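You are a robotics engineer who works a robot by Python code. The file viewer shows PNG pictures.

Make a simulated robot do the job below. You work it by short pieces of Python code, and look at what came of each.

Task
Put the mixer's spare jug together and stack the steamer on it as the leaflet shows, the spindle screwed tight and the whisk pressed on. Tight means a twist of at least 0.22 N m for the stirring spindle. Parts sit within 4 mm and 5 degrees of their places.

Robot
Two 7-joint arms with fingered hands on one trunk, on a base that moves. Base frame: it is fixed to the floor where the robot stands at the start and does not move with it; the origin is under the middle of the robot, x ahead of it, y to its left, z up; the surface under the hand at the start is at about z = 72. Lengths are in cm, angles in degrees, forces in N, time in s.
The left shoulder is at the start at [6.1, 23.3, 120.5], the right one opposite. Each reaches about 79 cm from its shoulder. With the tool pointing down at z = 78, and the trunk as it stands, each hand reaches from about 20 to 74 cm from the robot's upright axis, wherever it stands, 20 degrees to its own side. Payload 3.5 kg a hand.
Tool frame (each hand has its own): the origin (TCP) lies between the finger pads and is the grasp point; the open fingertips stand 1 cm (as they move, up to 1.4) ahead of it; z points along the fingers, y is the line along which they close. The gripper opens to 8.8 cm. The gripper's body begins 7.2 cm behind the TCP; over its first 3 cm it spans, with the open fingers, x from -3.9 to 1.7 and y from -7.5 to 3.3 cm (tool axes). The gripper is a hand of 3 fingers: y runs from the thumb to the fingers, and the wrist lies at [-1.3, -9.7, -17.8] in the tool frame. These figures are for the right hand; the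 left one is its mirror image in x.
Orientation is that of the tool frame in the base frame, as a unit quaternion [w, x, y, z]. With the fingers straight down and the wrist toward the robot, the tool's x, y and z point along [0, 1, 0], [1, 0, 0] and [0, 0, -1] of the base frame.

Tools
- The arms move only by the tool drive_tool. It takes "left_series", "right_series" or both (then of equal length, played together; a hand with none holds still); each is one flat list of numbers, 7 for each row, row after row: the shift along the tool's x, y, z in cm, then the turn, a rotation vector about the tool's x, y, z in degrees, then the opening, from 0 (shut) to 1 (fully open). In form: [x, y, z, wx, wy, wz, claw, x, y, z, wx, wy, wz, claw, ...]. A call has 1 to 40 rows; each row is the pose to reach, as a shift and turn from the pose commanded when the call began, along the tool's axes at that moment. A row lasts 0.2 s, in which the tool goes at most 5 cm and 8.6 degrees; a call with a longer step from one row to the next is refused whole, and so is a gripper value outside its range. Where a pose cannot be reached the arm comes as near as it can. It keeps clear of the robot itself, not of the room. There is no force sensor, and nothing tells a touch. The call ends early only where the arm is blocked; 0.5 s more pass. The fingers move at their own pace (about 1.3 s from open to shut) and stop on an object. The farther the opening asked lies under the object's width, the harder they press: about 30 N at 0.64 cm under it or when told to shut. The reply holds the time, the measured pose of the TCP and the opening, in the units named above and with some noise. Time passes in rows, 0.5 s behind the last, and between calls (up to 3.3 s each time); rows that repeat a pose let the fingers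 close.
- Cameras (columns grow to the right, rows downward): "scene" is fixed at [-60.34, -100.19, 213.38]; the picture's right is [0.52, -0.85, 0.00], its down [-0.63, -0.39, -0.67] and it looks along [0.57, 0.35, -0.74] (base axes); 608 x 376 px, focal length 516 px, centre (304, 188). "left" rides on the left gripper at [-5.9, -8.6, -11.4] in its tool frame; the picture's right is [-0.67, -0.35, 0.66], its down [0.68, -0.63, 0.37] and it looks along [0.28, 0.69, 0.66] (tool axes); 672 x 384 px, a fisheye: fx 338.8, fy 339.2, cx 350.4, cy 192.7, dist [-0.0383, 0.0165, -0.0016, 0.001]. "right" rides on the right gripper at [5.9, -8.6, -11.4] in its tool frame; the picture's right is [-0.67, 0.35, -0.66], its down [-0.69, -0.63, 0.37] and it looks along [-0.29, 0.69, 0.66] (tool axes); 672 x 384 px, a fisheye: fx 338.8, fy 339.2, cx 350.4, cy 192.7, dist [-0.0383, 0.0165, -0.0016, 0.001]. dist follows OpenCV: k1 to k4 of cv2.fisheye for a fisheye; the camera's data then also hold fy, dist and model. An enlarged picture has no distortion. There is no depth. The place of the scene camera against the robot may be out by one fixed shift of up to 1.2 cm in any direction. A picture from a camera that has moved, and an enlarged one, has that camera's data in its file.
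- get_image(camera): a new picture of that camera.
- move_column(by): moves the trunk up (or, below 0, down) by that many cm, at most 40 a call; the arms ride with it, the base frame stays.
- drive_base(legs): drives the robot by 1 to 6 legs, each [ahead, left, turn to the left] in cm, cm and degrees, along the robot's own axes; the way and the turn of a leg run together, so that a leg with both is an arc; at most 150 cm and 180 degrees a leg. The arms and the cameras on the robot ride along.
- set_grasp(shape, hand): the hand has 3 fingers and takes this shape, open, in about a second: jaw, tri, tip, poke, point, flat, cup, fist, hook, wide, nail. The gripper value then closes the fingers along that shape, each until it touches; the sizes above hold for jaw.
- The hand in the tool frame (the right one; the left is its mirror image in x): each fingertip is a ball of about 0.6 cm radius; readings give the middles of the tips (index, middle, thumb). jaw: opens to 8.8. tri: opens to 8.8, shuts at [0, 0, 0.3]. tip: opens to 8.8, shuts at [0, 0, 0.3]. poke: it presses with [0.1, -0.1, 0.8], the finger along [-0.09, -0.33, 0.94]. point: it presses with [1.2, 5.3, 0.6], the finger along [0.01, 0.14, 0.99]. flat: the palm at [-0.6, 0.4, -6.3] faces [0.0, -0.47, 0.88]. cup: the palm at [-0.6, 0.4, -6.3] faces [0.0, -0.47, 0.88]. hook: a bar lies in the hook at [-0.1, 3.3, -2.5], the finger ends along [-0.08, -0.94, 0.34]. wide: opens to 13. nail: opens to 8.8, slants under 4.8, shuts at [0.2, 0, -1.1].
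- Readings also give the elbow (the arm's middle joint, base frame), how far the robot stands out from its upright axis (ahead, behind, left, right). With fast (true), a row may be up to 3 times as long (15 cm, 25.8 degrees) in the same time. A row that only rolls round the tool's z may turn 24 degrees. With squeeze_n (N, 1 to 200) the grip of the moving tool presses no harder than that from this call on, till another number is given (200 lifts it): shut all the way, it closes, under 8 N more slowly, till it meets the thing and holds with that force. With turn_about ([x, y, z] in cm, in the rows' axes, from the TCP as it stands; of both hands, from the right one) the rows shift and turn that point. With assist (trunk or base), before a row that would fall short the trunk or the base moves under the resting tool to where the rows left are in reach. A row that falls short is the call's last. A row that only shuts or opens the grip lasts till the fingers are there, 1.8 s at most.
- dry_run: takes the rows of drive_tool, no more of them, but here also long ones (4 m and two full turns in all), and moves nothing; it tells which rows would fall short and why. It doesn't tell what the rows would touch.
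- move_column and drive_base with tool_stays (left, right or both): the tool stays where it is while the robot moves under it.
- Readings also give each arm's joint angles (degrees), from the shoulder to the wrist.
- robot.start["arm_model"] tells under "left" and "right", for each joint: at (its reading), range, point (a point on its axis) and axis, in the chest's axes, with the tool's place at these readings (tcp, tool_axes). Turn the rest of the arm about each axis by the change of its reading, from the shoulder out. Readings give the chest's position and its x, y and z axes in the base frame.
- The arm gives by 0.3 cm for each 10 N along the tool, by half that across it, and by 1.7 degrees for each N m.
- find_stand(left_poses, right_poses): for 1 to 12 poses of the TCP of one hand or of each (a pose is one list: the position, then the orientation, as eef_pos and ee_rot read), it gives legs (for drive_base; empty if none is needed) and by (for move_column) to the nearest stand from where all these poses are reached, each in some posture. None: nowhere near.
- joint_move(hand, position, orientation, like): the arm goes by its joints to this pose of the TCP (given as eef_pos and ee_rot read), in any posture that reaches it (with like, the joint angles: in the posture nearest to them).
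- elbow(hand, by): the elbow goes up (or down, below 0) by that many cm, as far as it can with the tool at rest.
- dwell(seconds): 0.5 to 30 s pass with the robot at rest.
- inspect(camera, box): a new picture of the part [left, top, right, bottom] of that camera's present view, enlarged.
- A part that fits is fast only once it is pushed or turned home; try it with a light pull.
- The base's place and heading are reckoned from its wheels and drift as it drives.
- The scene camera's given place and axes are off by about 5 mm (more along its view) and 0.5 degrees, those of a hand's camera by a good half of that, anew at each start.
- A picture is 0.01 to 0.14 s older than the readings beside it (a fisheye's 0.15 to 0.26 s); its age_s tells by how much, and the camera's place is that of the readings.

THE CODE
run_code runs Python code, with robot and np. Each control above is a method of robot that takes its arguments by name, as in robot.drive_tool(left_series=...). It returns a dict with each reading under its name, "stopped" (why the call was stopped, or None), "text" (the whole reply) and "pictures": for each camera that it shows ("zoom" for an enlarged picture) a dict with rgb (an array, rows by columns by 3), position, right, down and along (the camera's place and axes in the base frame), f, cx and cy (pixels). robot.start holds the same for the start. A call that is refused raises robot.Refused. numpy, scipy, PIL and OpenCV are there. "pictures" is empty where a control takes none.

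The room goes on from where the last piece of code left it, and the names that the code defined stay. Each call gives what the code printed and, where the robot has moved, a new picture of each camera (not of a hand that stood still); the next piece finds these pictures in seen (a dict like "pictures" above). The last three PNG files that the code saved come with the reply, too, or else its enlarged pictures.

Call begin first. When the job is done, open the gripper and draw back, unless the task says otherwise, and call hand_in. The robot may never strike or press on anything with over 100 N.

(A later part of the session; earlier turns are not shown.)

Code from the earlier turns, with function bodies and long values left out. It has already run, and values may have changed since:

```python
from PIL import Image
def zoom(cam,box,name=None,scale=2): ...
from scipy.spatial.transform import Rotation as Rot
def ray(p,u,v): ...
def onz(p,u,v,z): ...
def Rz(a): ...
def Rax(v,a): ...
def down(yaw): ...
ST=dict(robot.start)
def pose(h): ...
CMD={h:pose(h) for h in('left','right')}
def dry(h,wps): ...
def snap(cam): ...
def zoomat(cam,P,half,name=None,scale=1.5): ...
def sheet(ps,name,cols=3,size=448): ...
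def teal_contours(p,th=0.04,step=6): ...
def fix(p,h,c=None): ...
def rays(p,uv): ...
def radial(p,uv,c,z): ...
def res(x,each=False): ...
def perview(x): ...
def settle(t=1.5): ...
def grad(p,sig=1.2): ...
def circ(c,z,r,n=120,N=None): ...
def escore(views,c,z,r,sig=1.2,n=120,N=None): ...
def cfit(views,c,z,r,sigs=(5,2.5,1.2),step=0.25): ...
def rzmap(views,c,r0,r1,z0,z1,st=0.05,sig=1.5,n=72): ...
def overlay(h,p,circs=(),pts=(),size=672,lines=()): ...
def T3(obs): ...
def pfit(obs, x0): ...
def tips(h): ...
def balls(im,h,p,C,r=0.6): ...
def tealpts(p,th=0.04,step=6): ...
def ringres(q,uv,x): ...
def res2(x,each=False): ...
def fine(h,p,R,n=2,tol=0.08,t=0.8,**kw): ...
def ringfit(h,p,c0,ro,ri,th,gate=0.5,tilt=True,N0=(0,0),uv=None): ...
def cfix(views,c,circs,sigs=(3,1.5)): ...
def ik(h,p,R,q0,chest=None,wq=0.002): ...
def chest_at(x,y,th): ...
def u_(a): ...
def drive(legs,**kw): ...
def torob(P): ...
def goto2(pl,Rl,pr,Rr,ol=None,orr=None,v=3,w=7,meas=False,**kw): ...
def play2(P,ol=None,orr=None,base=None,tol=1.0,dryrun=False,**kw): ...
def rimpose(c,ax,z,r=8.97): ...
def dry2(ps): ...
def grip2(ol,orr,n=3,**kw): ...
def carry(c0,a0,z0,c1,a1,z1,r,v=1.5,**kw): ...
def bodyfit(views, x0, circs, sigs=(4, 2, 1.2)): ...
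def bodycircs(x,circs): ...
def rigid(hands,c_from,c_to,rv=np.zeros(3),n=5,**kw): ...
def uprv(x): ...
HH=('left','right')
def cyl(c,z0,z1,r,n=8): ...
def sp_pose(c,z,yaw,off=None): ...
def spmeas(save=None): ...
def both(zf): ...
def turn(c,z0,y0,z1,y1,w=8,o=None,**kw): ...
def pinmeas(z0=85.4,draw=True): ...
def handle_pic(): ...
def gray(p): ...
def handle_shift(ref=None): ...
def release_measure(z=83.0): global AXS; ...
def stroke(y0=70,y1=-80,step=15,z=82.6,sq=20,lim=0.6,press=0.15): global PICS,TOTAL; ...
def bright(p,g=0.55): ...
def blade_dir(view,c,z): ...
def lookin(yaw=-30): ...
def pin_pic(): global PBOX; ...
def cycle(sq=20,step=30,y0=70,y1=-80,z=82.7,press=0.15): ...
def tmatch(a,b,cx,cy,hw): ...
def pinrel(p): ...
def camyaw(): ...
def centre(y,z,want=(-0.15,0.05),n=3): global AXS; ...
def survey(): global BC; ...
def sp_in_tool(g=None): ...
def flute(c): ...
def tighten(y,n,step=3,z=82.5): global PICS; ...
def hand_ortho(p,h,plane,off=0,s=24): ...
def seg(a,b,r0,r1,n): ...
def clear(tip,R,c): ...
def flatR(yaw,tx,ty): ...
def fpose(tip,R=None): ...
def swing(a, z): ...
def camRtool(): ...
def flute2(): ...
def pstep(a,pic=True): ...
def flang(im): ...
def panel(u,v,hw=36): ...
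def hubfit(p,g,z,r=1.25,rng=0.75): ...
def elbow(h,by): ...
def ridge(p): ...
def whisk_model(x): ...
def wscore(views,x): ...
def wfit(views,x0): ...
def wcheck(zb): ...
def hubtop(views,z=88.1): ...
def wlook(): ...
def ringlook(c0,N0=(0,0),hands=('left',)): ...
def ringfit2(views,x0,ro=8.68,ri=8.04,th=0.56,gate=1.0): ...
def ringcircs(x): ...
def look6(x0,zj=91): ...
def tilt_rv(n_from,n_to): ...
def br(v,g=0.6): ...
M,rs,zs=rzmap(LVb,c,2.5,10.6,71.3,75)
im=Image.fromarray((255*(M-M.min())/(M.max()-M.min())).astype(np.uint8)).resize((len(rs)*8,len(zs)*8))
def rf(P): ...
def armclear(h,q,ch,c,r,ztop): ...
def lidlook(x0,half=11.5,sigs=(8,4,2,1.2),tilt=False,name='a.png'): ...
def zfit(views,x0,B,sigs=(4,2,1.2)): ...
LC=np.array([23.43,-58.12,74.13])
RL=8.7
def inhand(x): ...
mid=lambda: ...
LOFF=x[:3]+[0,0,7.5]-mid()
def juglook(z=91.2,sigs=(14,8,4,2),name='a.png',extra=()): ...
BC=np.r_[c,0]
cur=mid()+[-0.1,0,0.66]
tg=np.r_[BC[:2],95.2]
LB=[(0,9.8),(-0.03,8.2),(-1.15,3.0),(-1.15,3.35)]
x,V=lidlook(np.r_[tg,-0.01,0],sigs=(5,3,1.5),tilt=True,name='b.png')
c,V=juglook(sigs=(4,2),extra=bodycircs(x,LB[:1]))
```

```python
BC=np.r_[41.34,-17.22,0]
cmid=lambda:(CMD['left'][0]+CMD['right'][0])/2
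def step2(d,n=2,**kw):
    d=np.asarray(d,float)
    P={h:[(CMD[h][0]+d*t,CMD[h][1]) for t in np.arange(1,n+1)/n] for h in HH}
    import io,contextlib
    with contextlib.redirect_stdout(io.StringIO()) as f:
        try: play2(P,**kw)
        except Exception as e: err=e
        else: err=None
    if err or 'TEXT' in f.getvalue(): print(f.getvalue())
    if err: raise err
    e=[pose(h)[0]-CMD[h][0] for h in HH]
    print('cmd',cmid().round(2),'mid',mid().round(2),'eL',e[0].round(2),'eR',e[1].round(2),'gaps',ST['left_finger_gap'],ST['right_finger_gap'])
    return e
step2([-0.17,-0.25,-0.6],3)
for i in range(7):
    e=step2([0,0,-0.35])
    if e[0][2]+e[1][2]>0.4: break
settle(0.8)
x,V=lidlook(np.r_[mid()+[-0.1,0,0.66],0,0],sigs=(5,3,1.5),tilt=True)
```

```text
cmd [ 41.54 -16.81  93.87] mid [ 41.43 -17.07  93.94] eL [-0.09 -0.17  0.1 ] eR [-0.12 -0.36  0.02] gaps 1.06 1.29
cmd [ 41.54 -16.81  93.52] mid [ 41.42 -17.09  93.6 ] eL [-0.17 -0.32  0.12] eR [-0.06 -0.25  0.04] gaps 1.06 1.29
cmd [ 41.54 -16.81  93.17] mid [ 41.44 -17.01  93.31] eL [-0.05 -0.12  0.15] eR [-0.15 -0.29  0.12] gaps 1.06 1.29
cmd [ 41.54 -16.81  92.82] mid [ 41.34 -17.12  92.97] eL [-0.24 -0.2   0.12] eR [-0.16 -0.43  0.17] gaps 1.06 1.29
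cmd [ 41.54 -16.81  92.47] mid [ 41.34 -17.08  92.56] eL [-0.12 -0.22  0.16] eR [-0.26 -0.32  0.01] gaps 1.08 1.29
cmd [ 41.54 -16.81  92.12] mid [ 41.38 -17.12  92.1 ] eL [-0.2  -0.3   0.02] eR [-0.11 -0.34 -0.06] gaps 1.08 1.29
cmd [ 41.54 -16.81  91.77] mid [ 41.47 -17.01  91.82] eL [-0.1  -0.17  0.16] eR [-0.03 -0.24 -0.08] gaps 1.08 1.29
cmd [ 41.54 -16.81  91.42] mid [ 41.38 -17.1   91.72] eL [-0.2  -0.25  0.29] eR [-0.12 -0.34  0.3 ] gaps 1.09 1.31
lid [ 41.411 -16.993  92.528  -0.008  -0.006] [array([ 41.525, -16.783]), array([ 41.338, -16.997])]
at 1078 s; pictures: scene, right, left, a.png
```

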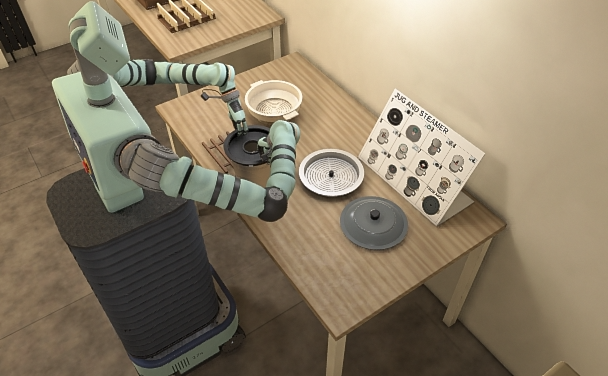

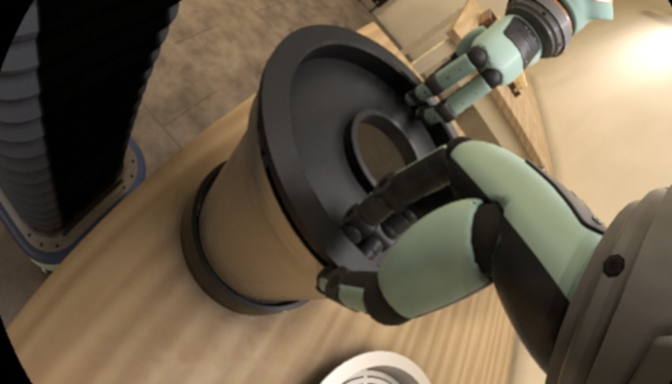

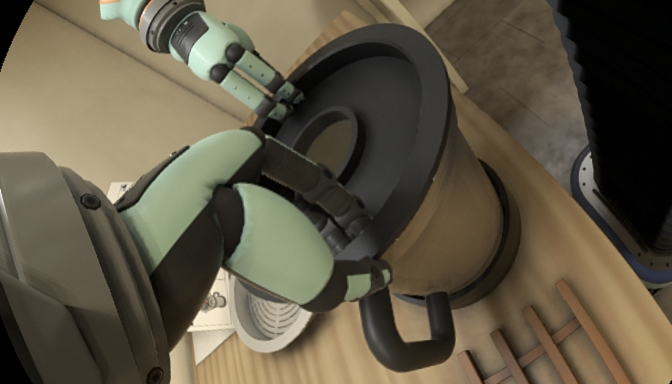

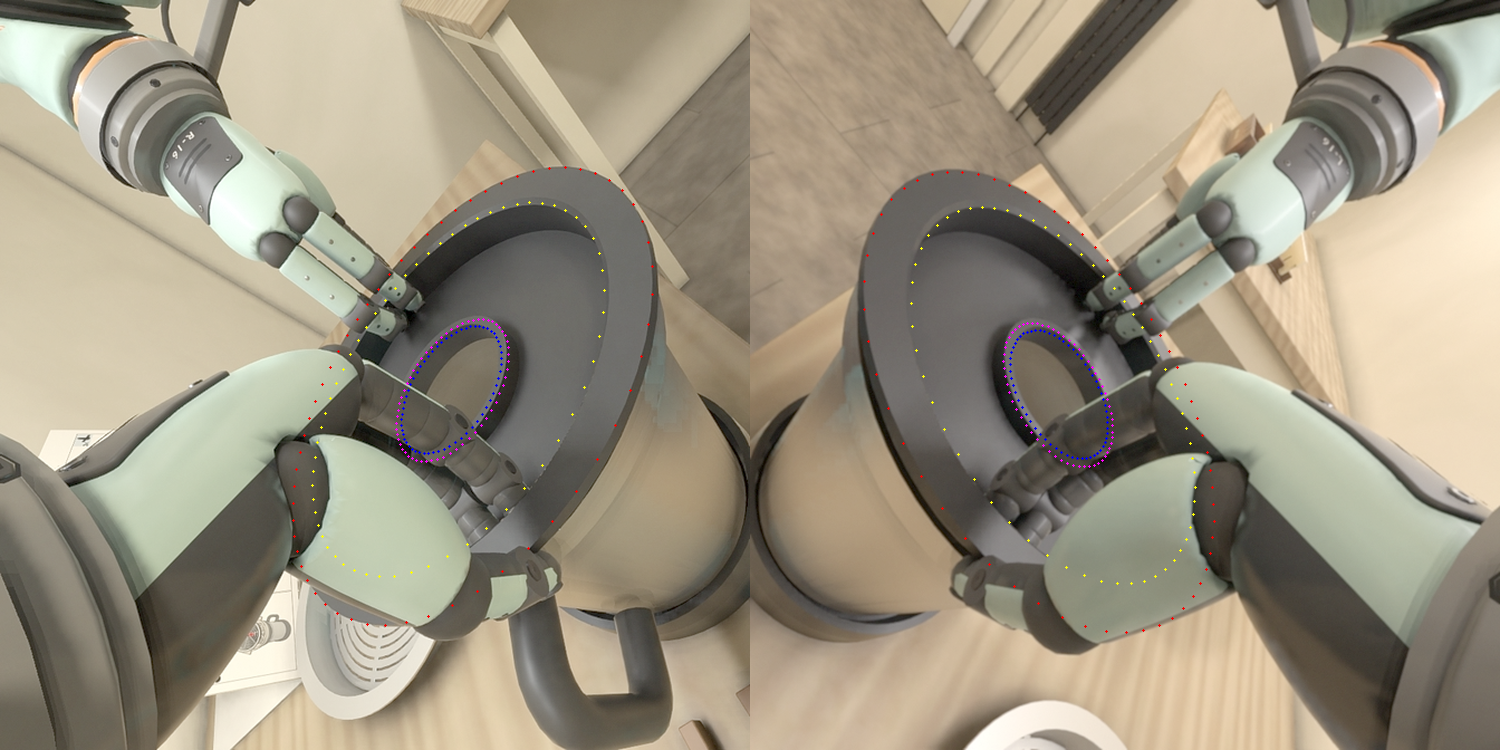

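```python
step2([0,0,0.2])
grip2(0.4,0.4,5)
step2([0,0,7],6); settle(1.2)
x,V=lidlook(np.r_[BC[:2],92.5,0,0],sigs=(5,3,1.5),tilt=True)
```

```text
cmd [ 41.54 -16.81  91.62] mid [ 41.38 -17.13  91.74] eL [-0.21 -0.27  0.11] eR [-0.1  -0.38  0.12] gaps 1.1 1.31
left t 1082.0 pos [44.57 -9.03 91.69] yaw -111.7 z [-0.003 -0.007 -1.   ] gap 3.54 J [44.1, 40.7, -42.5, 101.9, 102.4, -82.4, -12.0] stop None
right t 1082.0 pos [ 38.11 -25.07  91.87] yaw 68.2 z [ 0.002 -0.002 -1.   ] gap 3.51 J [53.6, 48.2, -55.4, 98.6, 111.7, -72.0, -23.7] stop None
cmd [ 41.54 -16.81  98.62] mid [ 41.34 -17.14  98.62] eL [-0.21 -0.32  0.07] eR [-0.18 -0.35 -0.07] gaps 3.55 3.52
lid [ 41.416 -17.195  92.5     0.014  -0.028] [array([ 41.438, -17.124]), array([ 41.333, -16.845])]
at 1085 s; pictures: scene, right, left, a.png
```

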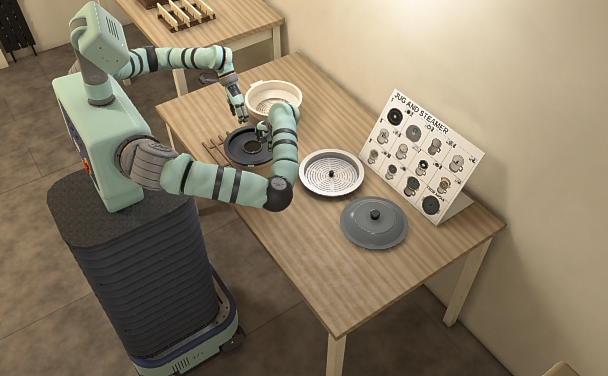

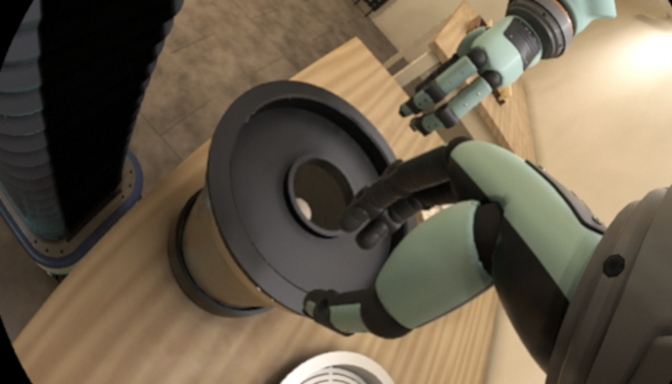

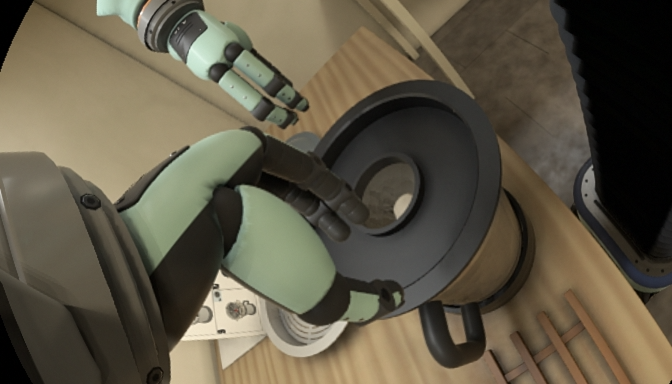

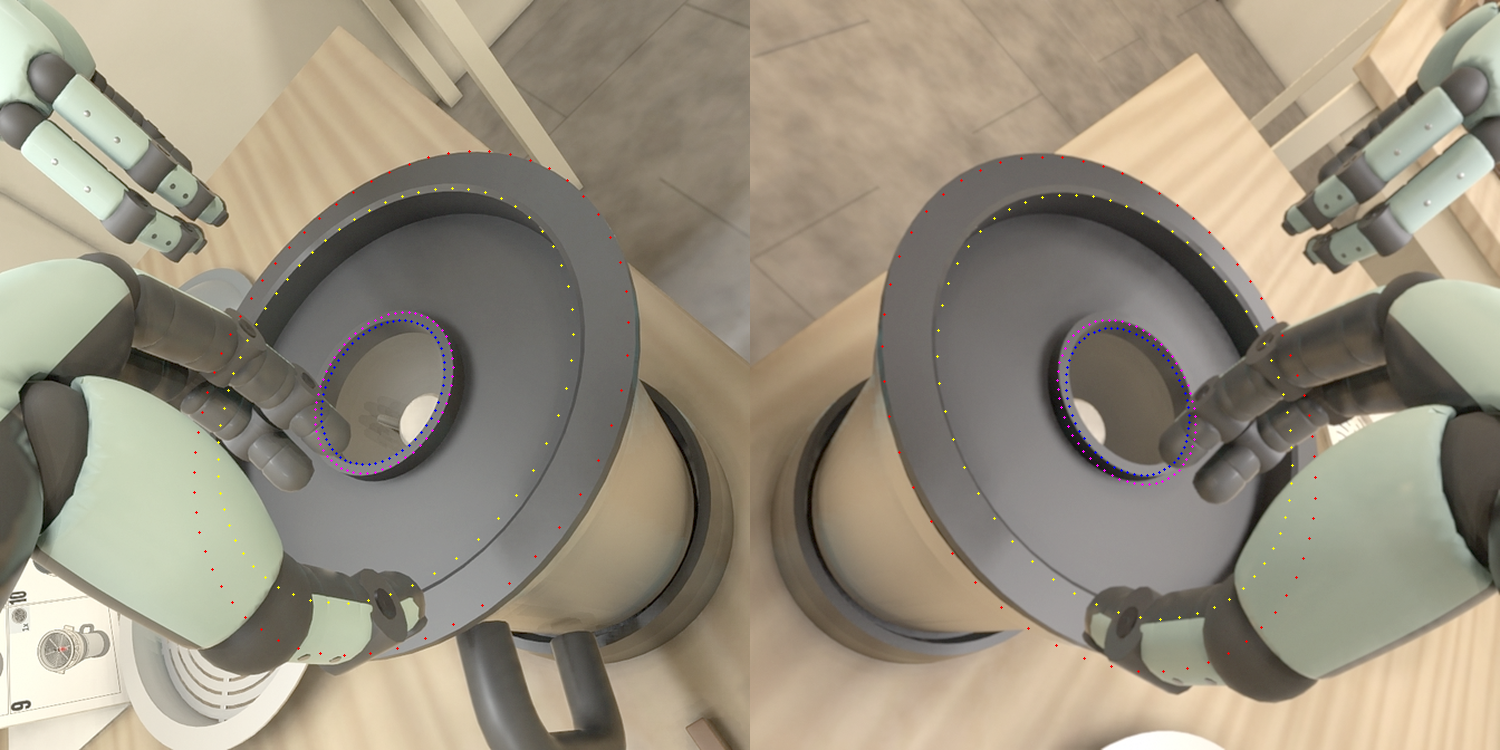

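```python
def sidepose(h,O,d,az,zc,tilt):
    # camera at distance d from O (horizontal), looking along azimuth az, camera height zc
    s=1 if h=='right' else -1
    R=down(az-s*8)@Rax([1,0,0],tilt)
    if (R@[0,0,1])@u_(az)<0: R=down(az-s*8)@Rax([1,0,0],-tilt)
    cam=np.r_[O[:2],zc]-d*u_(az)
    return cam-R@[5.9*s,-8.6,-11.4],R
pr,Rr=sidepose('right',BC,30,60,92.5,25); print(pr,Rr[:,2])
dry('right',[(pr+[0,0,14],Rr),(pr,Rr)])
pl,Rl=sidepose('left',BC,30,-100,92.5,25); print(pl,Rl[:,2])
dry('left',[(pl+[0,0,14],Rl),(pl,Rl)])
```

```text
[ 38.754 -36.895  85.803] [ 0.26   0.333 -0.906]
every row is in reach
right fingertips at the last pose, as now bent (base frame): [[39.6, -35.1, 86.5], [40.7, -36.0, 86.5], [37.4, -38.8, 84.6]]
[52.006 -0.486 85.803] [-0.015 -0.422 -0.906]
every row is in reach
left fingertips at the last pose, as now bent (base frame): [[51.3, -2.9, 86.6], [52.8, -3.1, 86.6], [51.9, 1.4, 84.7]]
at 1085 s; pictures: scene
```

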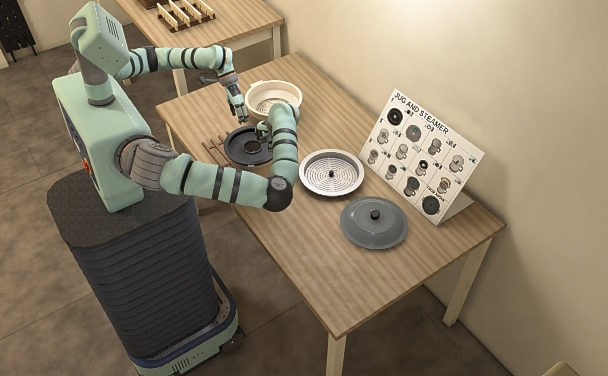

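```python
pl,Rl=sidepose('left',BC,34,-100,92.5,25)
goto2(pl+[0,0,14],Rl,pr+[0,0,14],Rr,0.3,0.3,meas=True); goto2(pl,Rl,pr,Rr); settle(1.5)
SV=[br((h,zoomat(h,np.r_[BC[:2],88],13)),0.7) for h in HH]
sheet([overlay(*v_,[(*BC[:2],92.5,9.8),(*BC[:2],91.2,9.17)],size=850) for v_ in SV],'a.png',2,850)
```

```text
left t 1087.2 pos [52.78  3.4  99.79] yaw -92.0 z [-0.015 -0.42  -0.907] gap 2.57 J [20.0, 55.6, -10.0, 105.5, 122.9, -70.0, -30.1] stop None
right t 1087.2 pos [ 38.81 -36.91  99.92] yaw 52.1 z [ 0.258  0.335 -0.906] gap 2.68 J [38.2, 59.8, -31.4, 92.4, 137.7, -66.4, -44.6] stop None
left t 1089.4 pos [52.74  3.51 85.86] yaw -92.0 z [-0.015 -0.42  -0.907] gap 2.57 J [14.5, 42.1, -13.3, 89.7, 118.5, -69.2, -51.5] stop None
right t 1089.4 pos [ 38.89 -36.87  85.79] yaw 52.1 z [ 0.258  0.335 -0.906] gap 2.68 J [31.1, 45.5, -31.9, 75.2, 133.5, -67.7, -62.9] stop None
at 1091 s; pictures: scene, right, left, a.png
```

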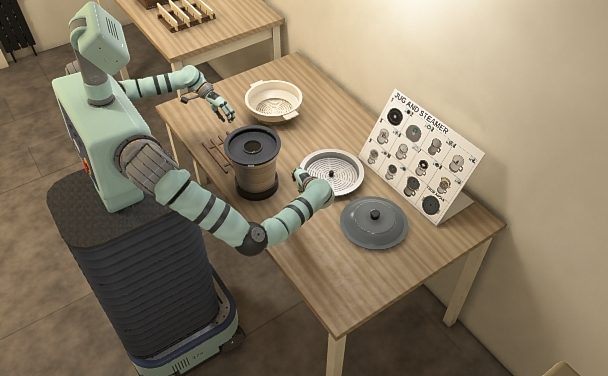

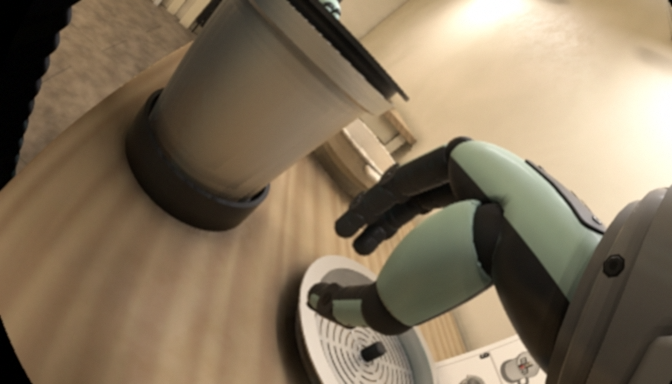

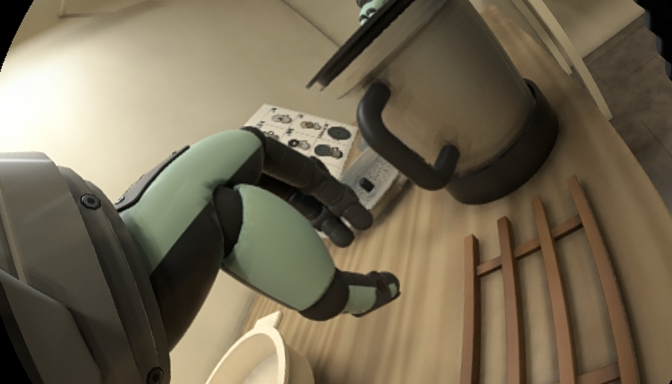

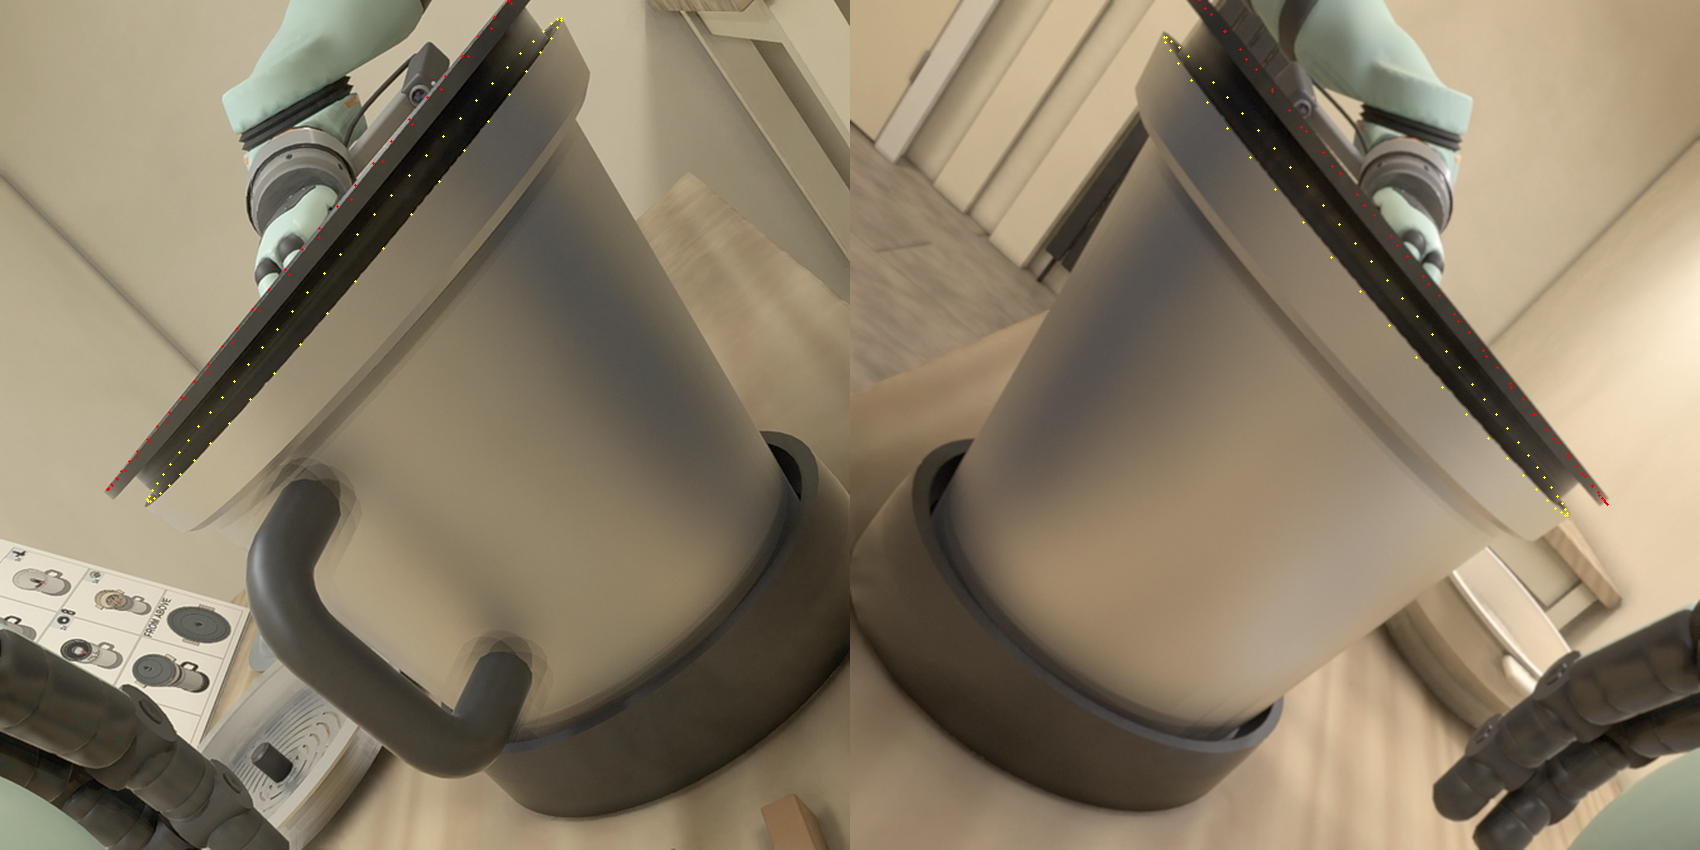

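```python
goto2(pl+[0,0,18],Rl,pr+[0,0,18],Rr)
x0,y0,t0=ST['robot x, y, heading']
ps=snap('scene'); print('corner',rf(onz(ps,154,104,71.7)),'dish',rf(np.array([81.7,1.6])),'jug',rf(BC))
def rb(a,l,z):
    x0,y0,t0=ST['robot x, y, heading']; return np.array([x0,y0,0])+Rz(t0)@[a,l,0]+[0,0,z]
dry('left',[(rb(52,16,104),down(-45))]); dry('right',[(rb(52,-16,104),down(-5))])
z=zoom('scene',[120,40,330,230],None)
```

```text
left t 1092.9 pos [ 52.8    3.59 103.78] yaw -92.0 z [-0.013 -0.418 -0.908] gap 2.57 J [23.1, 60.1, -9.4, 107.9, 125.9, -70.2, -25.4] stop None
right t 1092.9 pos [ 38.89 -36.83 103.85] yaw 52.1 z [ 0.258  0.335 -0.906] gap 2.68 J [41.7, 62.7, -30.8, 94.8, 139.3, -67.5, -39.4] stop None
corner [31.6 65.1] dish [72.3 32.2] jug [43.  -1.4]
every row is in reach
left fingertips at the last pose, as now bent (base frame): [[57.6, -6.6, 103.6], [58.6, -5.6, 103.6], [55.2, -3.5, 103.8]]
every row is in reach
right fingertips at the last pose, as now bent (base frame): [[45.6, -33.9, 103.8], [45.5, -35.2, 103.7], [41.7, -34.0, 103.9]]
at 1093 s; pictures: scene, right, left, 1708_zoom.png
```

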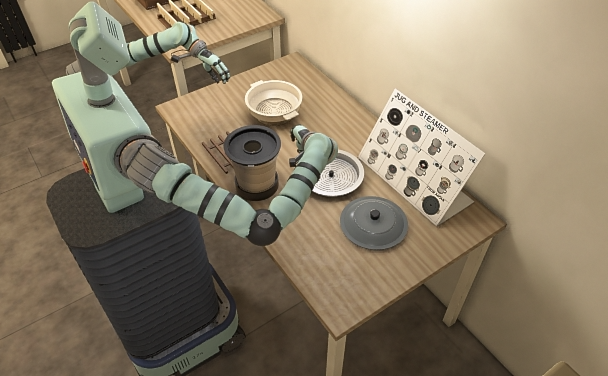

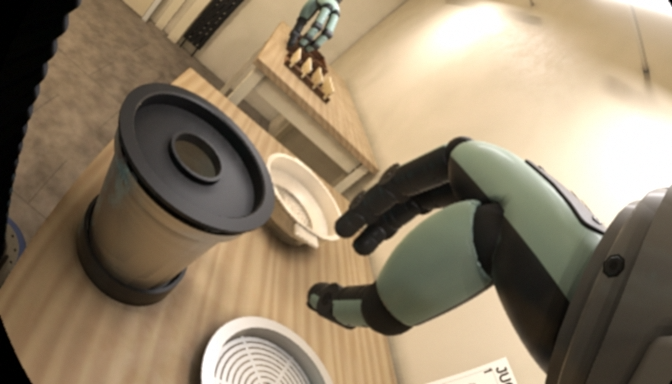

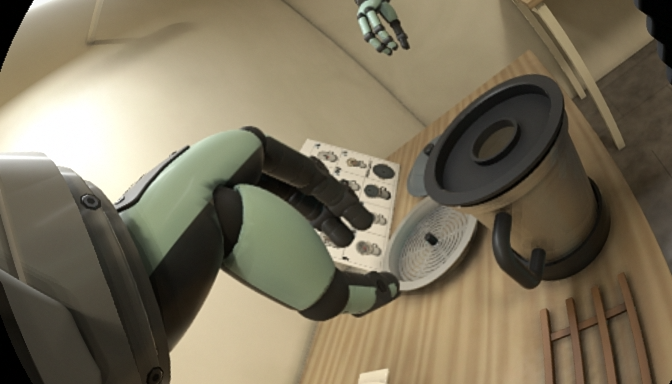

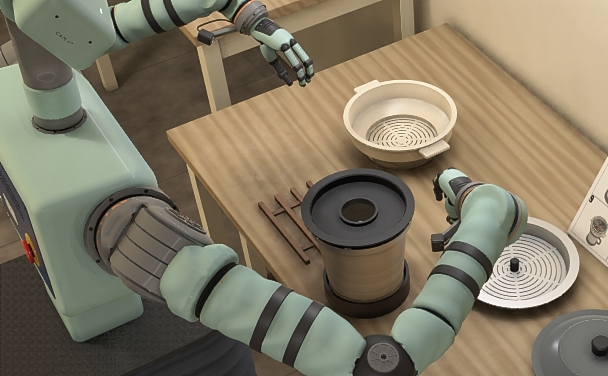

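```python
goto2(rb(52,16,104),-45,rb(52,-16,104),-5,0.8,0.8)
drive([[0,29,0],[7,0,0]])
x0,y0,t0=ST['robot x, y, heading']
DC=np.array([81.7,1.6,79.5])
settle(1.2)
DVV=[(h,zoomat(h,DC-[0,0,2],17)) for h in HH]
sheet([overlay(*v_,size=850) for v_ in DVV],'a.png',2,850)
print(ST['chest position'],ST['chest axes'],ST['left_elbow'],ST['right_elbow'])
```

```text
left t 1095.6 pos [ 56.57  -4.89 104.08] yaw -45.0 z [ 0.003 -0.003 -1.   ] gap 7.05 J [56.7, 54.9, -40.9, 109.8, 82.2, -90.4, 64.4] stop None
right t 1095.6 pos [ 43.68 -34.3  104.18] yaw -5.0 z [-0.003  0.    -1.   ] gap 7.05 J [70.2, 60.5, -59.4, 109.4, 82.1, -78.9, 70.2] stop None
robot [20.1, 24.65, -23.5] L [74.87, 18.72, 104.05] R [62.24, -10.7, 104.03] [59.1, 25.2, 50.9, 50.2]
[19.54, 24.73, 122.01] [[0.9133, -0.4011, -0.071], [0.4021, 0.9156, 0.0], [0.065, -0.0285, 0.9975]] [61.8, 53.69, 114.76] [27.7, -26.7, 120.93]
at 1100 s; pictures: scene, right, left, a.png
```

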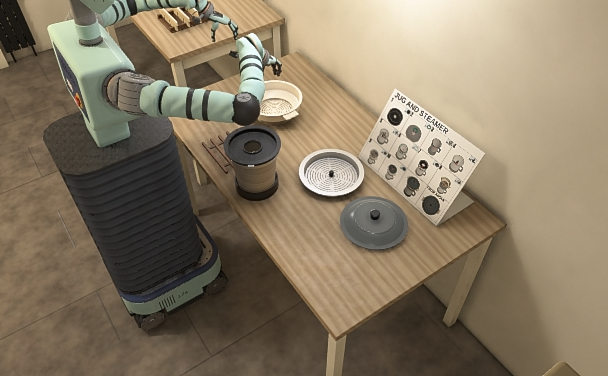

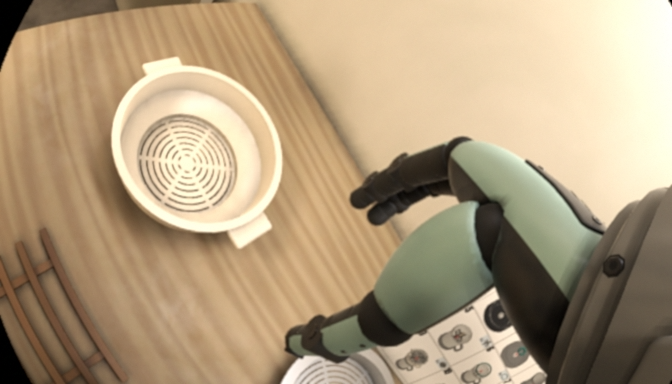

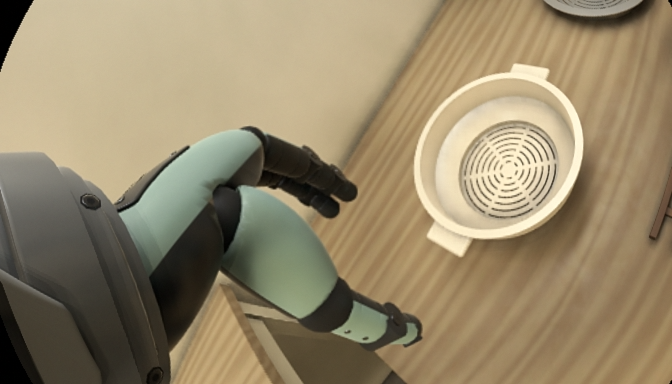

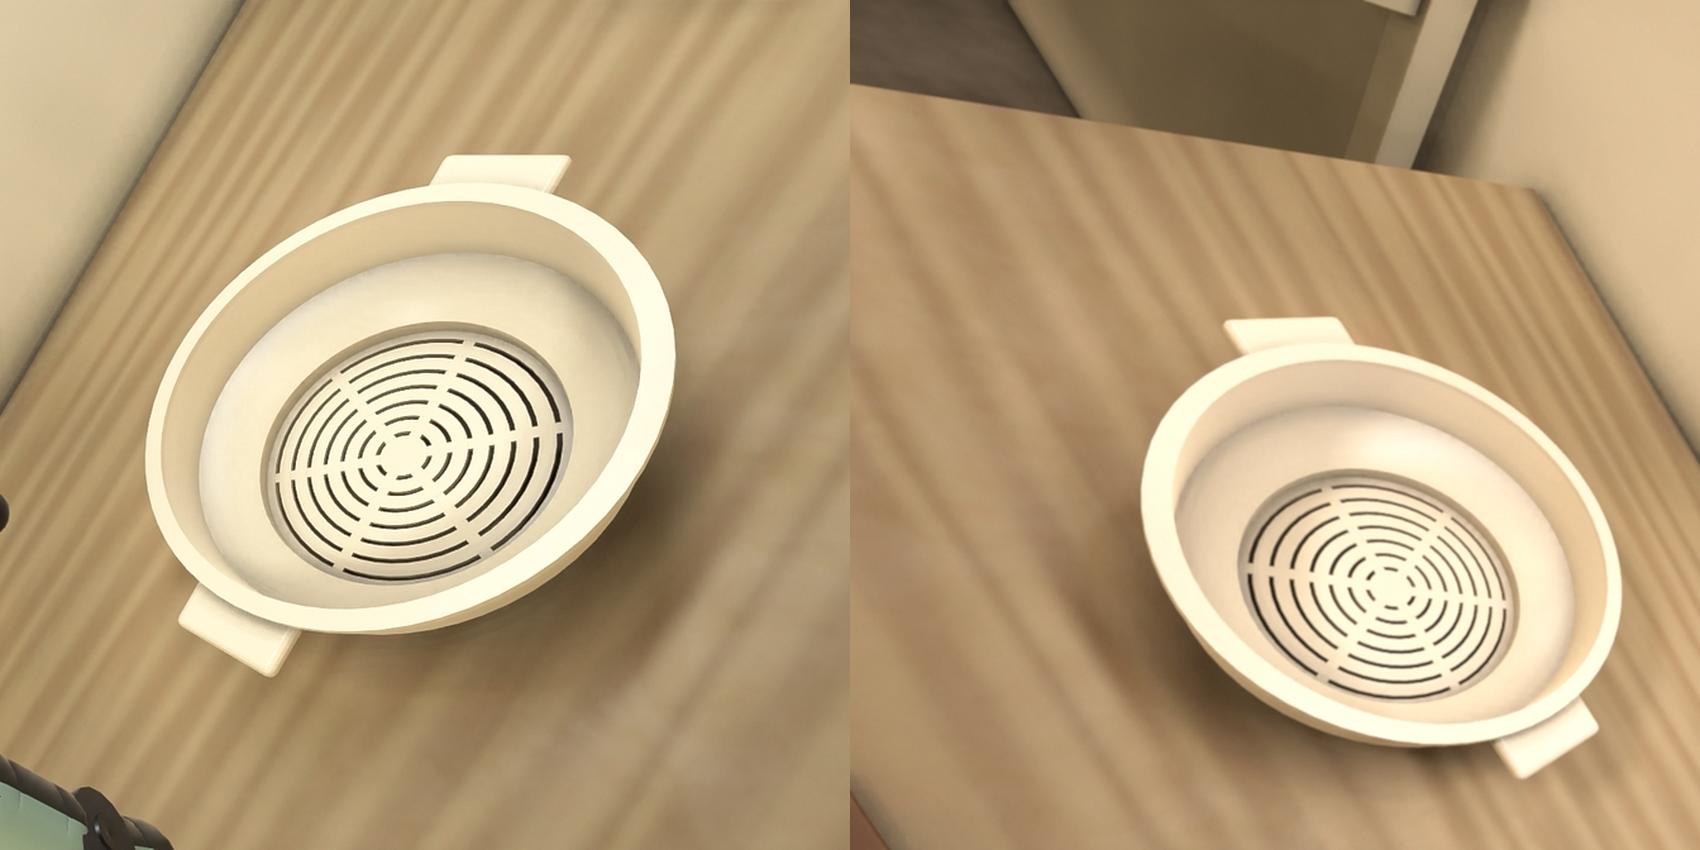

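```python
s=DVV[0][1]['rgb'].shape; print(s,DVV[1][1]['rgb'].shape)
k=s[1]/850
def tri(l,r): return T3([(DVV[0],l[0]*k,l[1]*k),(DVV[1],(r[0]-850)*k,r[1]*k)])
print('floor centre',tri((404,457),(1391,587)))
tabs=[tri((450,156),(1598,728)),tri((569,156),(1522,776)),tri((180,618),(1338,318)),tri((272,673),(1225,321))]
for t in tabs: print(t)
f0=tri((404,457),(1391,587))[0]
print(cfit(DVV,f0[:2],80,12,sigs=(8,4,2,1.2))); print(cfit(DVV,f0[:2],80,11,sigs=(8,4,2,1.2)))
M,rs,zs=rzmap(DVV,f0[:2],6,13,71.5,82.5,st=0.08)
im=Image.fromarray((255*(M-M.min())/(M.max()-M.min())).astype(np.uint8)).resize((len(rs)*6,len(zs)*6)); im.save('b.png')
```

```text
(672, 672, 3) (672, 672, 3)
Traceback (most recent call last):
  File "code145", line 4, in <module>
    print('floor centre',tri((404,457),(1391,587)))
                         ~~~^^^^^^^^^^^^^^^^^^^^^^
  File "code145", line 3, in tri
    def tri(l,r): return T3([(DVV[0],l[0]*k,l[1]*k),(DVV[1],(r[0]-850)*k,r[1]*k)])
                         ~~^^^^^^^^^^^^^^^^^^^^^^^^^^^^^^^^^^^^^^^^^^^^^^^^^^^^^^^
  File "code19", line 58, in T3
    def T3(obs): return tri([(fix(p,h),u,v) for (h,p),u,v in obs])
                        ~~~^^^^^^^^^^^^^^^^^^^^^^^^^^^^^^^^^^^^^^^
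TypeError: tri() missing 1 required positional argument: 'r'
at 1100 s; pictures: none, as the robot has not moved
```

```python
def tri(obs):
    A=np.zeros((3,3)); b=np.zeros(3); Ls=[]
    for p,u,v in obs:
        o,d=ray(p,u,v); d=d/np.linalg.norm(d); M=np.eye(3)-np.outer(d,d); A+=M; b+=M@o; Ls.append((o,M))
    P=np.linalg.solve(A,b); return P,[round(float(np.linalg.norm(M@(P-o))),2) for o,M in Ls]
def t2(l,r): return T3([(DVV[0],l[0]*k,l[1]*k),(DVV[1],(r[0]-850)*k,r[1]*k)])
f0=t2((404,457),(1391,587)); print('floor centre',f0); f0=f0[0]
tabs=[t2((450,156),(1598,728)),t2((569,156),(1522,776)),t2((180,618),(1338,318)),t2((272,673),(1225,321))]
for t in tabs: print(t)
print(cfit(DVV,f0[:2],80,12,sigs=(8,4,2,1.2))); print(cfit(DVV,f0[:2],80,11,sigs=(8,4,2,1.2)))
M,rs,zs=rzmap(DVV,f0[:2],6,13,71.5,82.5,st=0.08)
im=Image.fromarray((255*(M-M.min())/(M.max()-M.min())).astype(np.uint8)).resize((len(rs)*6,len(zs)*6)); im.save('b.png')
```

```text
floor centre (array([79.105,  0.081, 73.242]), [0.01, 0.01])
(array([ 76.343, -13.913,  79.534]), [0.04, 0.04])
(array([ 71.139, -11.688,  79.644]), [0.08, 0.08])
(array([86.902, 11.651, 79.753]), [0.04, 0.04])
(array([81.56 , 13.902, 79.757]), [0.05, 0.05])
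(array([79.089,  0.034, 80.368, 11.871]), 0.4301817557976759)
(array([79.089,  0.033, 80.367, 11.87 ]), 0.43026775180708077)
[(6.88, 73.3, 0.524), (6.16, 73.54, 0.515), (6.0, 73.14, 0.505), (6.64, 72.26, 0.402), (6.24, 74.18, 0.399), (6.4, 71.78, 0.395), (11.84, 80.42, 0.392), (7.68, 74.34, 0.376), (6.8, 75.38, 0.371), (6.0, 75.14, 0.361), (6.24, 76.18, 0.358), (10.8, 80.42, 0.265), (10.72, 76.18, 0.256), (11.76, 79.38, 0.247)]
at 1100 s; pictures: b.png
```

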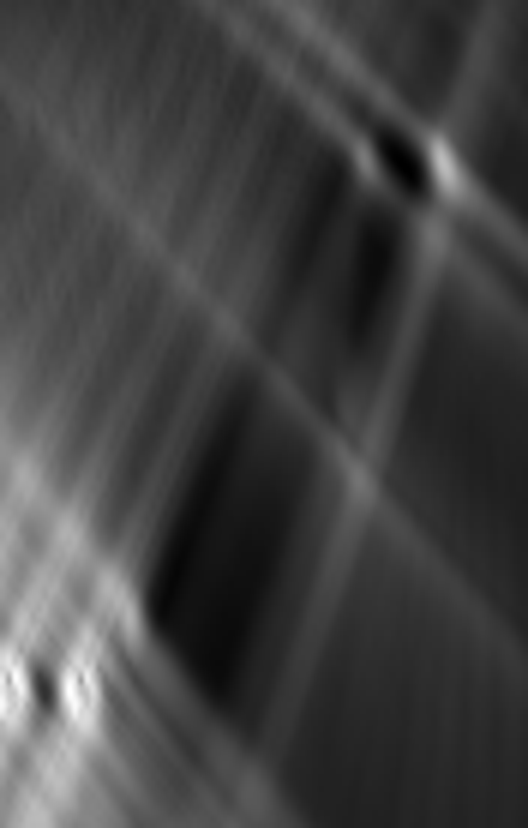

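```python
DC=np.array([79.09,0.04,80.4]); DA=67.7
def tabpose(c,ax,z,r=12.8):
    c=np.array([c[0],c[1],z]); R=down(ax-90); return (c+r*u_(ax),R,c-r*u_(ax),R)
dry2([tabpose(DC,DA,90),tabpose(DC,DA,79.3),tabpose(DC,DA,100)])
a=tabpose(DC,DA,79.3)
ql,el=ik('left',a[0],a[1],np.array(ST['left_joint angles'])); qr,er=ik('right',a[2],a[3],np.array(ST['right_joint angles']))
print(ql.round(0),el,qr.round(0),er,armclear('right',qr,None,BC,9.9,92.6))
dry2([rimpose(DC,DA,90,12.3),rimpose(DC,DA,79.3,12.3)])
```

```text
every row is in reach
left fingertips at the last pose, as now bent (base frame): [[87.3, 9.9, 99.6], [87.8, 11.2, 99.6], [79.8, 13.5, 99.8]]
right fingertips at the last pose, as now bent (base frame): [[78.0, -12.9, 99.7], [77.5, -14.2, 99.7], [70.2, -10.2, 99.9]]
[ 57.  22. -58.  49.  45. -54.  65.] 0.002229560034649613 [ 64.  20. -73.  43.  54. -47.  66.] 0.0028201612139735245 (10.32525299833763, array([ 38.669, -11.974, 108.757]))
left hand would fall short: row 1, 2 (row 1: the arm is stretched; short by 1.6 cm and 6.0 degrees; the last pose is in reach with the trunk moved by -15.0 cm; with assist the robot looks for a place from which the rows are in reach)
right hand would fall short: row 1, 2 (row 1: the arm is stretched; short by 2.5 cm and 9.0 degrees; the last pose is in reach with the trunk moved by -20.0 cm; with assist the robot looks for a place from which the rows are in reach)
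left fingertips at the last pose, as now bent (base frame): [[81.5, 7.8, 78.9], [82.8, 7.3, 78.9], [85.1, 15.3, 79.1]]
right fingertips at the last pose, as now bent (base frame): [[75.4, -7.4, 79.0], [76.7, -7.9, 79.0], [72.7, -15.3, 79.2]]
at 1100 s; pictures: scene
```

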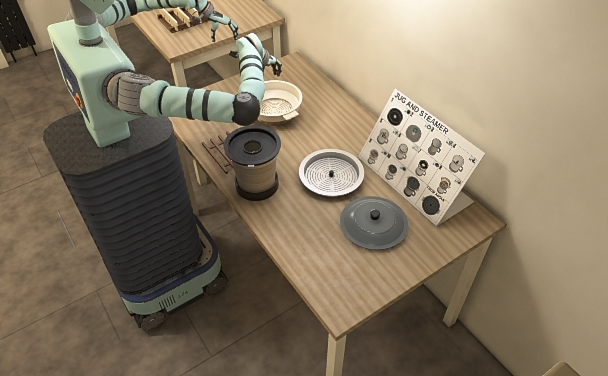

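```python
goto2(*tabpose(DC,DA,95),0.85,0.85,meas=True); goto2(*tabpose(DC,DA,83),v=2.5); settle(1.5)
print(ST['right_elbow'],armclear('right',np.array(ST['right_joint angles']),None,BC,9.9,92.6))
DB=[(0,11.87),(0,10.8),(-6.06,7.68)]
def dishlines(x,ax,dz=-0.7,L=13.95,w=2.95):
    M=Rot.from_rotvec([-x[4],x[3],0]).as_matrix(); a=u_(ax); b=u_(ax+90); out=[]
    for s in(1,-1):
        out.append(x[:3]+np.array([s*11.5*a+w*b,s*L*a+w*b,s*L*a-w*b,s*11.5*a-w*b])@M.T+dz*M[:,2])
    return out
def dishlook(x0,ax,sigs=(5,3,1.5),tilt=True,name='a.png',extra=()):
    V=[(h,zoomat(h,x0[:3]-[0,0,1],15)) for h in HH]
    x=bodyfit(V,x0,DB,sigs=sigs)[0] if tilt else np.r_[zfit(V,x0,DB,sigs),0,0]
    print('dish',x,[zfit([v_],x,DB,(2.5,1.5)) for v_ in V])
    sheet([overlay(*v_,bodycircs(x,DB)+list(extra),lines=dishlines(x,ax),size=850) for v_ in V],name,2,850)
    return x,V
x,V=dishlook(np.r_[DC,0,0],DA,tilt=False)
```

```text
left t 1102.5 pos [83.82 11.74 95.14] yaw -22.4 z [ 0.003 -0.001 -1.   ] gap 7.43 J [62.4, 33.1, -48.5, 74.6, 59.8, -83.7, 73.4] stop None
right t 1102.5 pos [ 74.34 -11.82  94.97] yaw -22.3 z [ 0.002  0.004 -1.   ] gap 7.47 J [71.8, 34.6, -64.3, 70.3, 66.4, -73.4, 74.9] stop None
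left t 1104.9 pos [84.02 11.72 83.06] yaw -22.3 z [ 0.002  0.001 -1.   ] gap 7.43 J [56.3, 25.3, -53.0, 58.7, 46.2, -63.7, 67.0] stop None
right t 1104.9 pos [ 74.27 -11.74  82.78] yaw -22.3 z [ 0.002  0.001 -1.   ] gap 7.47 J [63.9, 24.7, -67.4, 53.5, 53.4, -56.0, 69.0] stop None
[37.49, -14.62, 109.75] (12.435400410894594, array([ 37.791, -14.295, 109.592]))
dish [78.917  0.109 80.553  0.     0.   ] [array([78.946,  0.106, 80.597]), array([78.871,  0.186, 80.463])]
at 1106 s; pictures: scene, right, left, a.png
```

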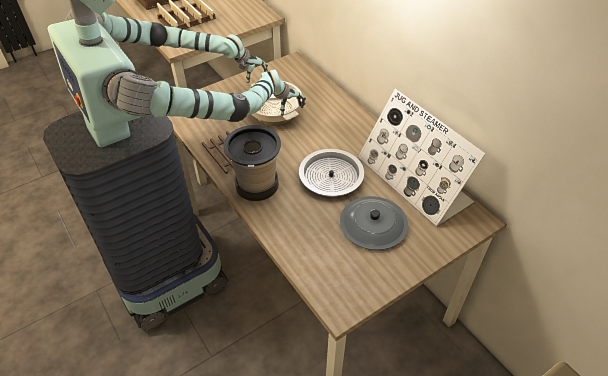

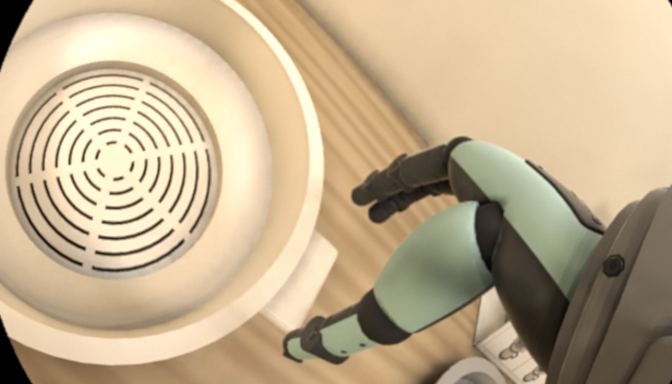

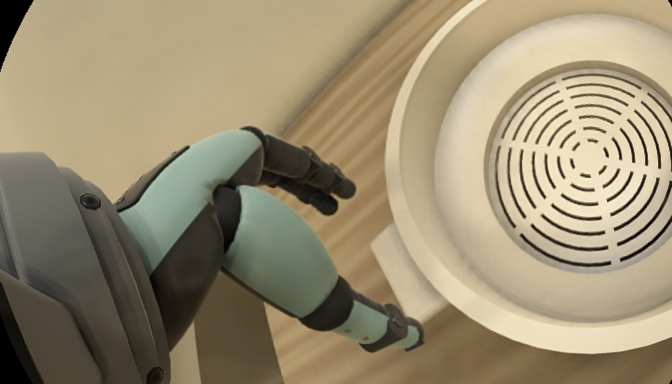

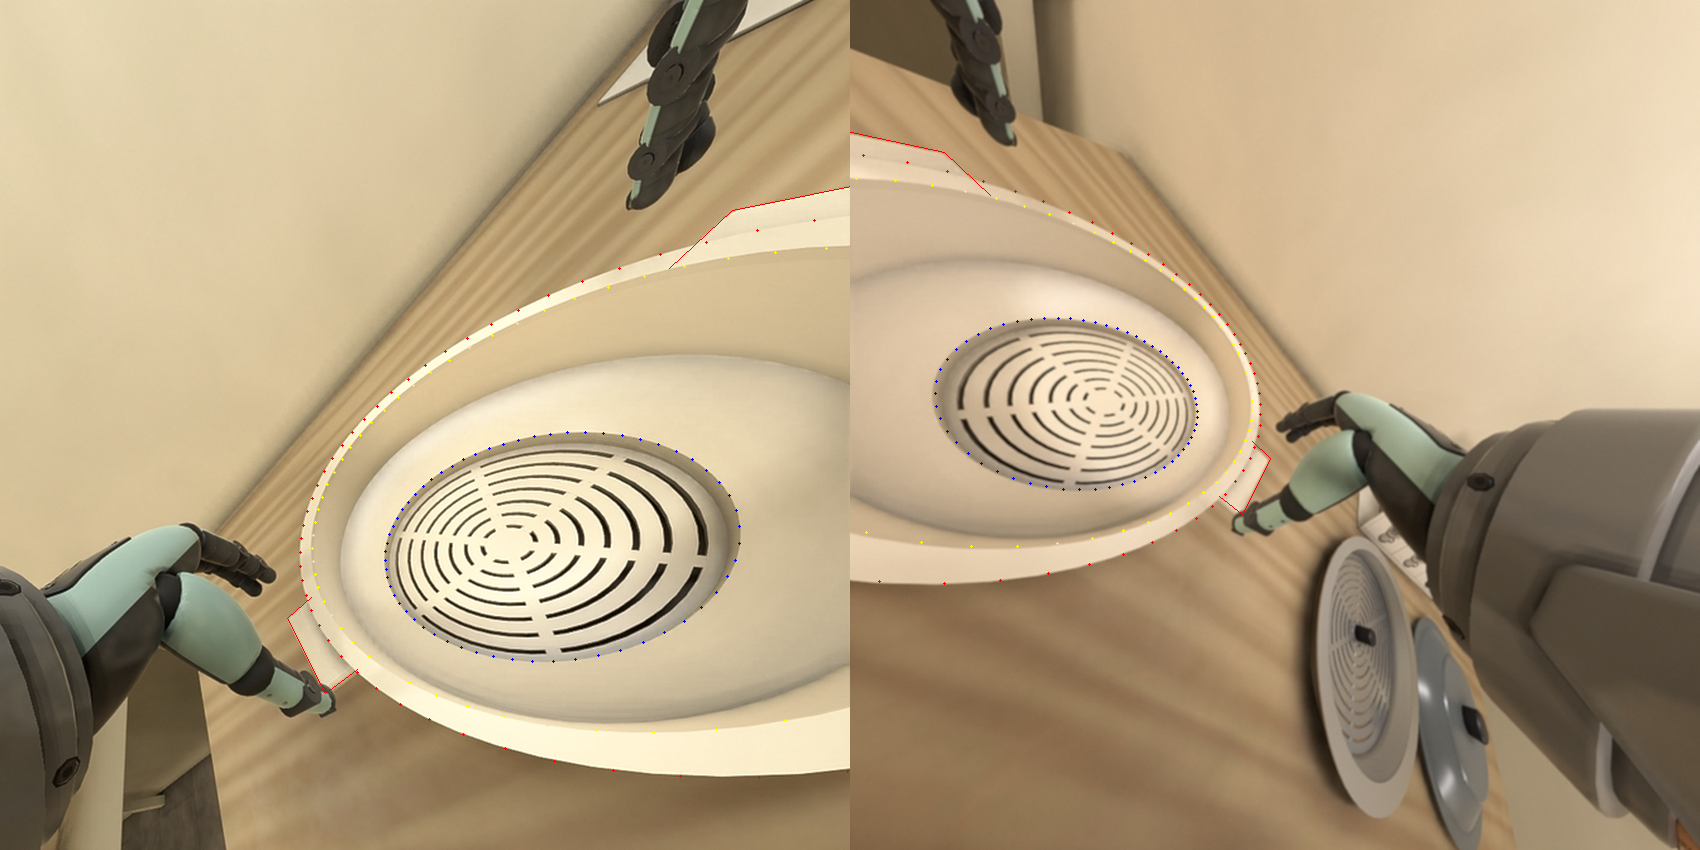

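```python
DC=np.array([78.92,0.13,80.53])
goto2(*tabpose(DC,DA,81.5),v=1.5); goto2(*tabpose(DC,DA,79.65),v=0.8); settle(1.2)
def rel(h,c,ax):
    T=tips(h)-np.r_[c[:2],0]; return np.c_[T@u_(ax),T@u_(ax-90),T[:,2]].round(2)
for h in HH: print(h,rel(h,DC,DA))
print(ST['right_elbow'],armclear('right',np.array(ST['right_joint angles']),None,BC,9.9,92.6))
x=np.r_[DC,0,0]
ims=[]
for h in HH:
    v=(h,zoomat(h,pose(h)[0],5.5)); ims.append(balls(overlay(*v,lines=dishlines(x,DA),size=750),*v,tips(h)))
sheet(ims,'a.png',2,750)
```

```text
left t 1107.4 pos [83.62 11.87 81.71] yaw -22.3 z [ 0.002  0.001 -1.   ] gap 7.43 J [55.5, 24.1, -53.6, 56.5, 44.5, -61.2, 66.5] stop None
right t 1107.4 pos [ 74.08 -11.61  81.41] yaw -22.3 z [ 0.002  0.001 -1.   ] gap 7.47 J [63.8, 23.5, -69.9, 50.9, 52.8, -52.9, 69.2] stop None
left t 1108.8 pos [83.69 11.76 79.67] yaw -22.3 z [ 0.002  0.001 -1.   ] gap 7.43 J [55.4, 22.0, -54.3, 51.8, 42.8, -57.1, 65.1] stop None
right t 1108.8 pos [ 73.95 -11.78  79.67] yaw -22.3 z [ 0.002  0.004 -1.   ] gap 7.47 J [63.0, 21.3, -70.3, 46.5, 51.8, -49.6, 67.4] stop None
left [[12.06  4.29 79.24]
 [13.48  4.42 79.49]
 [12.57 -4.45 79.41]]
right [[-12.41   4.23  79.3 ]
 [-13.76   4.2   79.27]
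 [-12.97  -4.51  79.47]]
[38.25, -12.84, 108.76] (10.38446153340541, array([ 38.153, -12.709, 108.557]))
at 1110 s; pictures: scene, right, left, a.png
```

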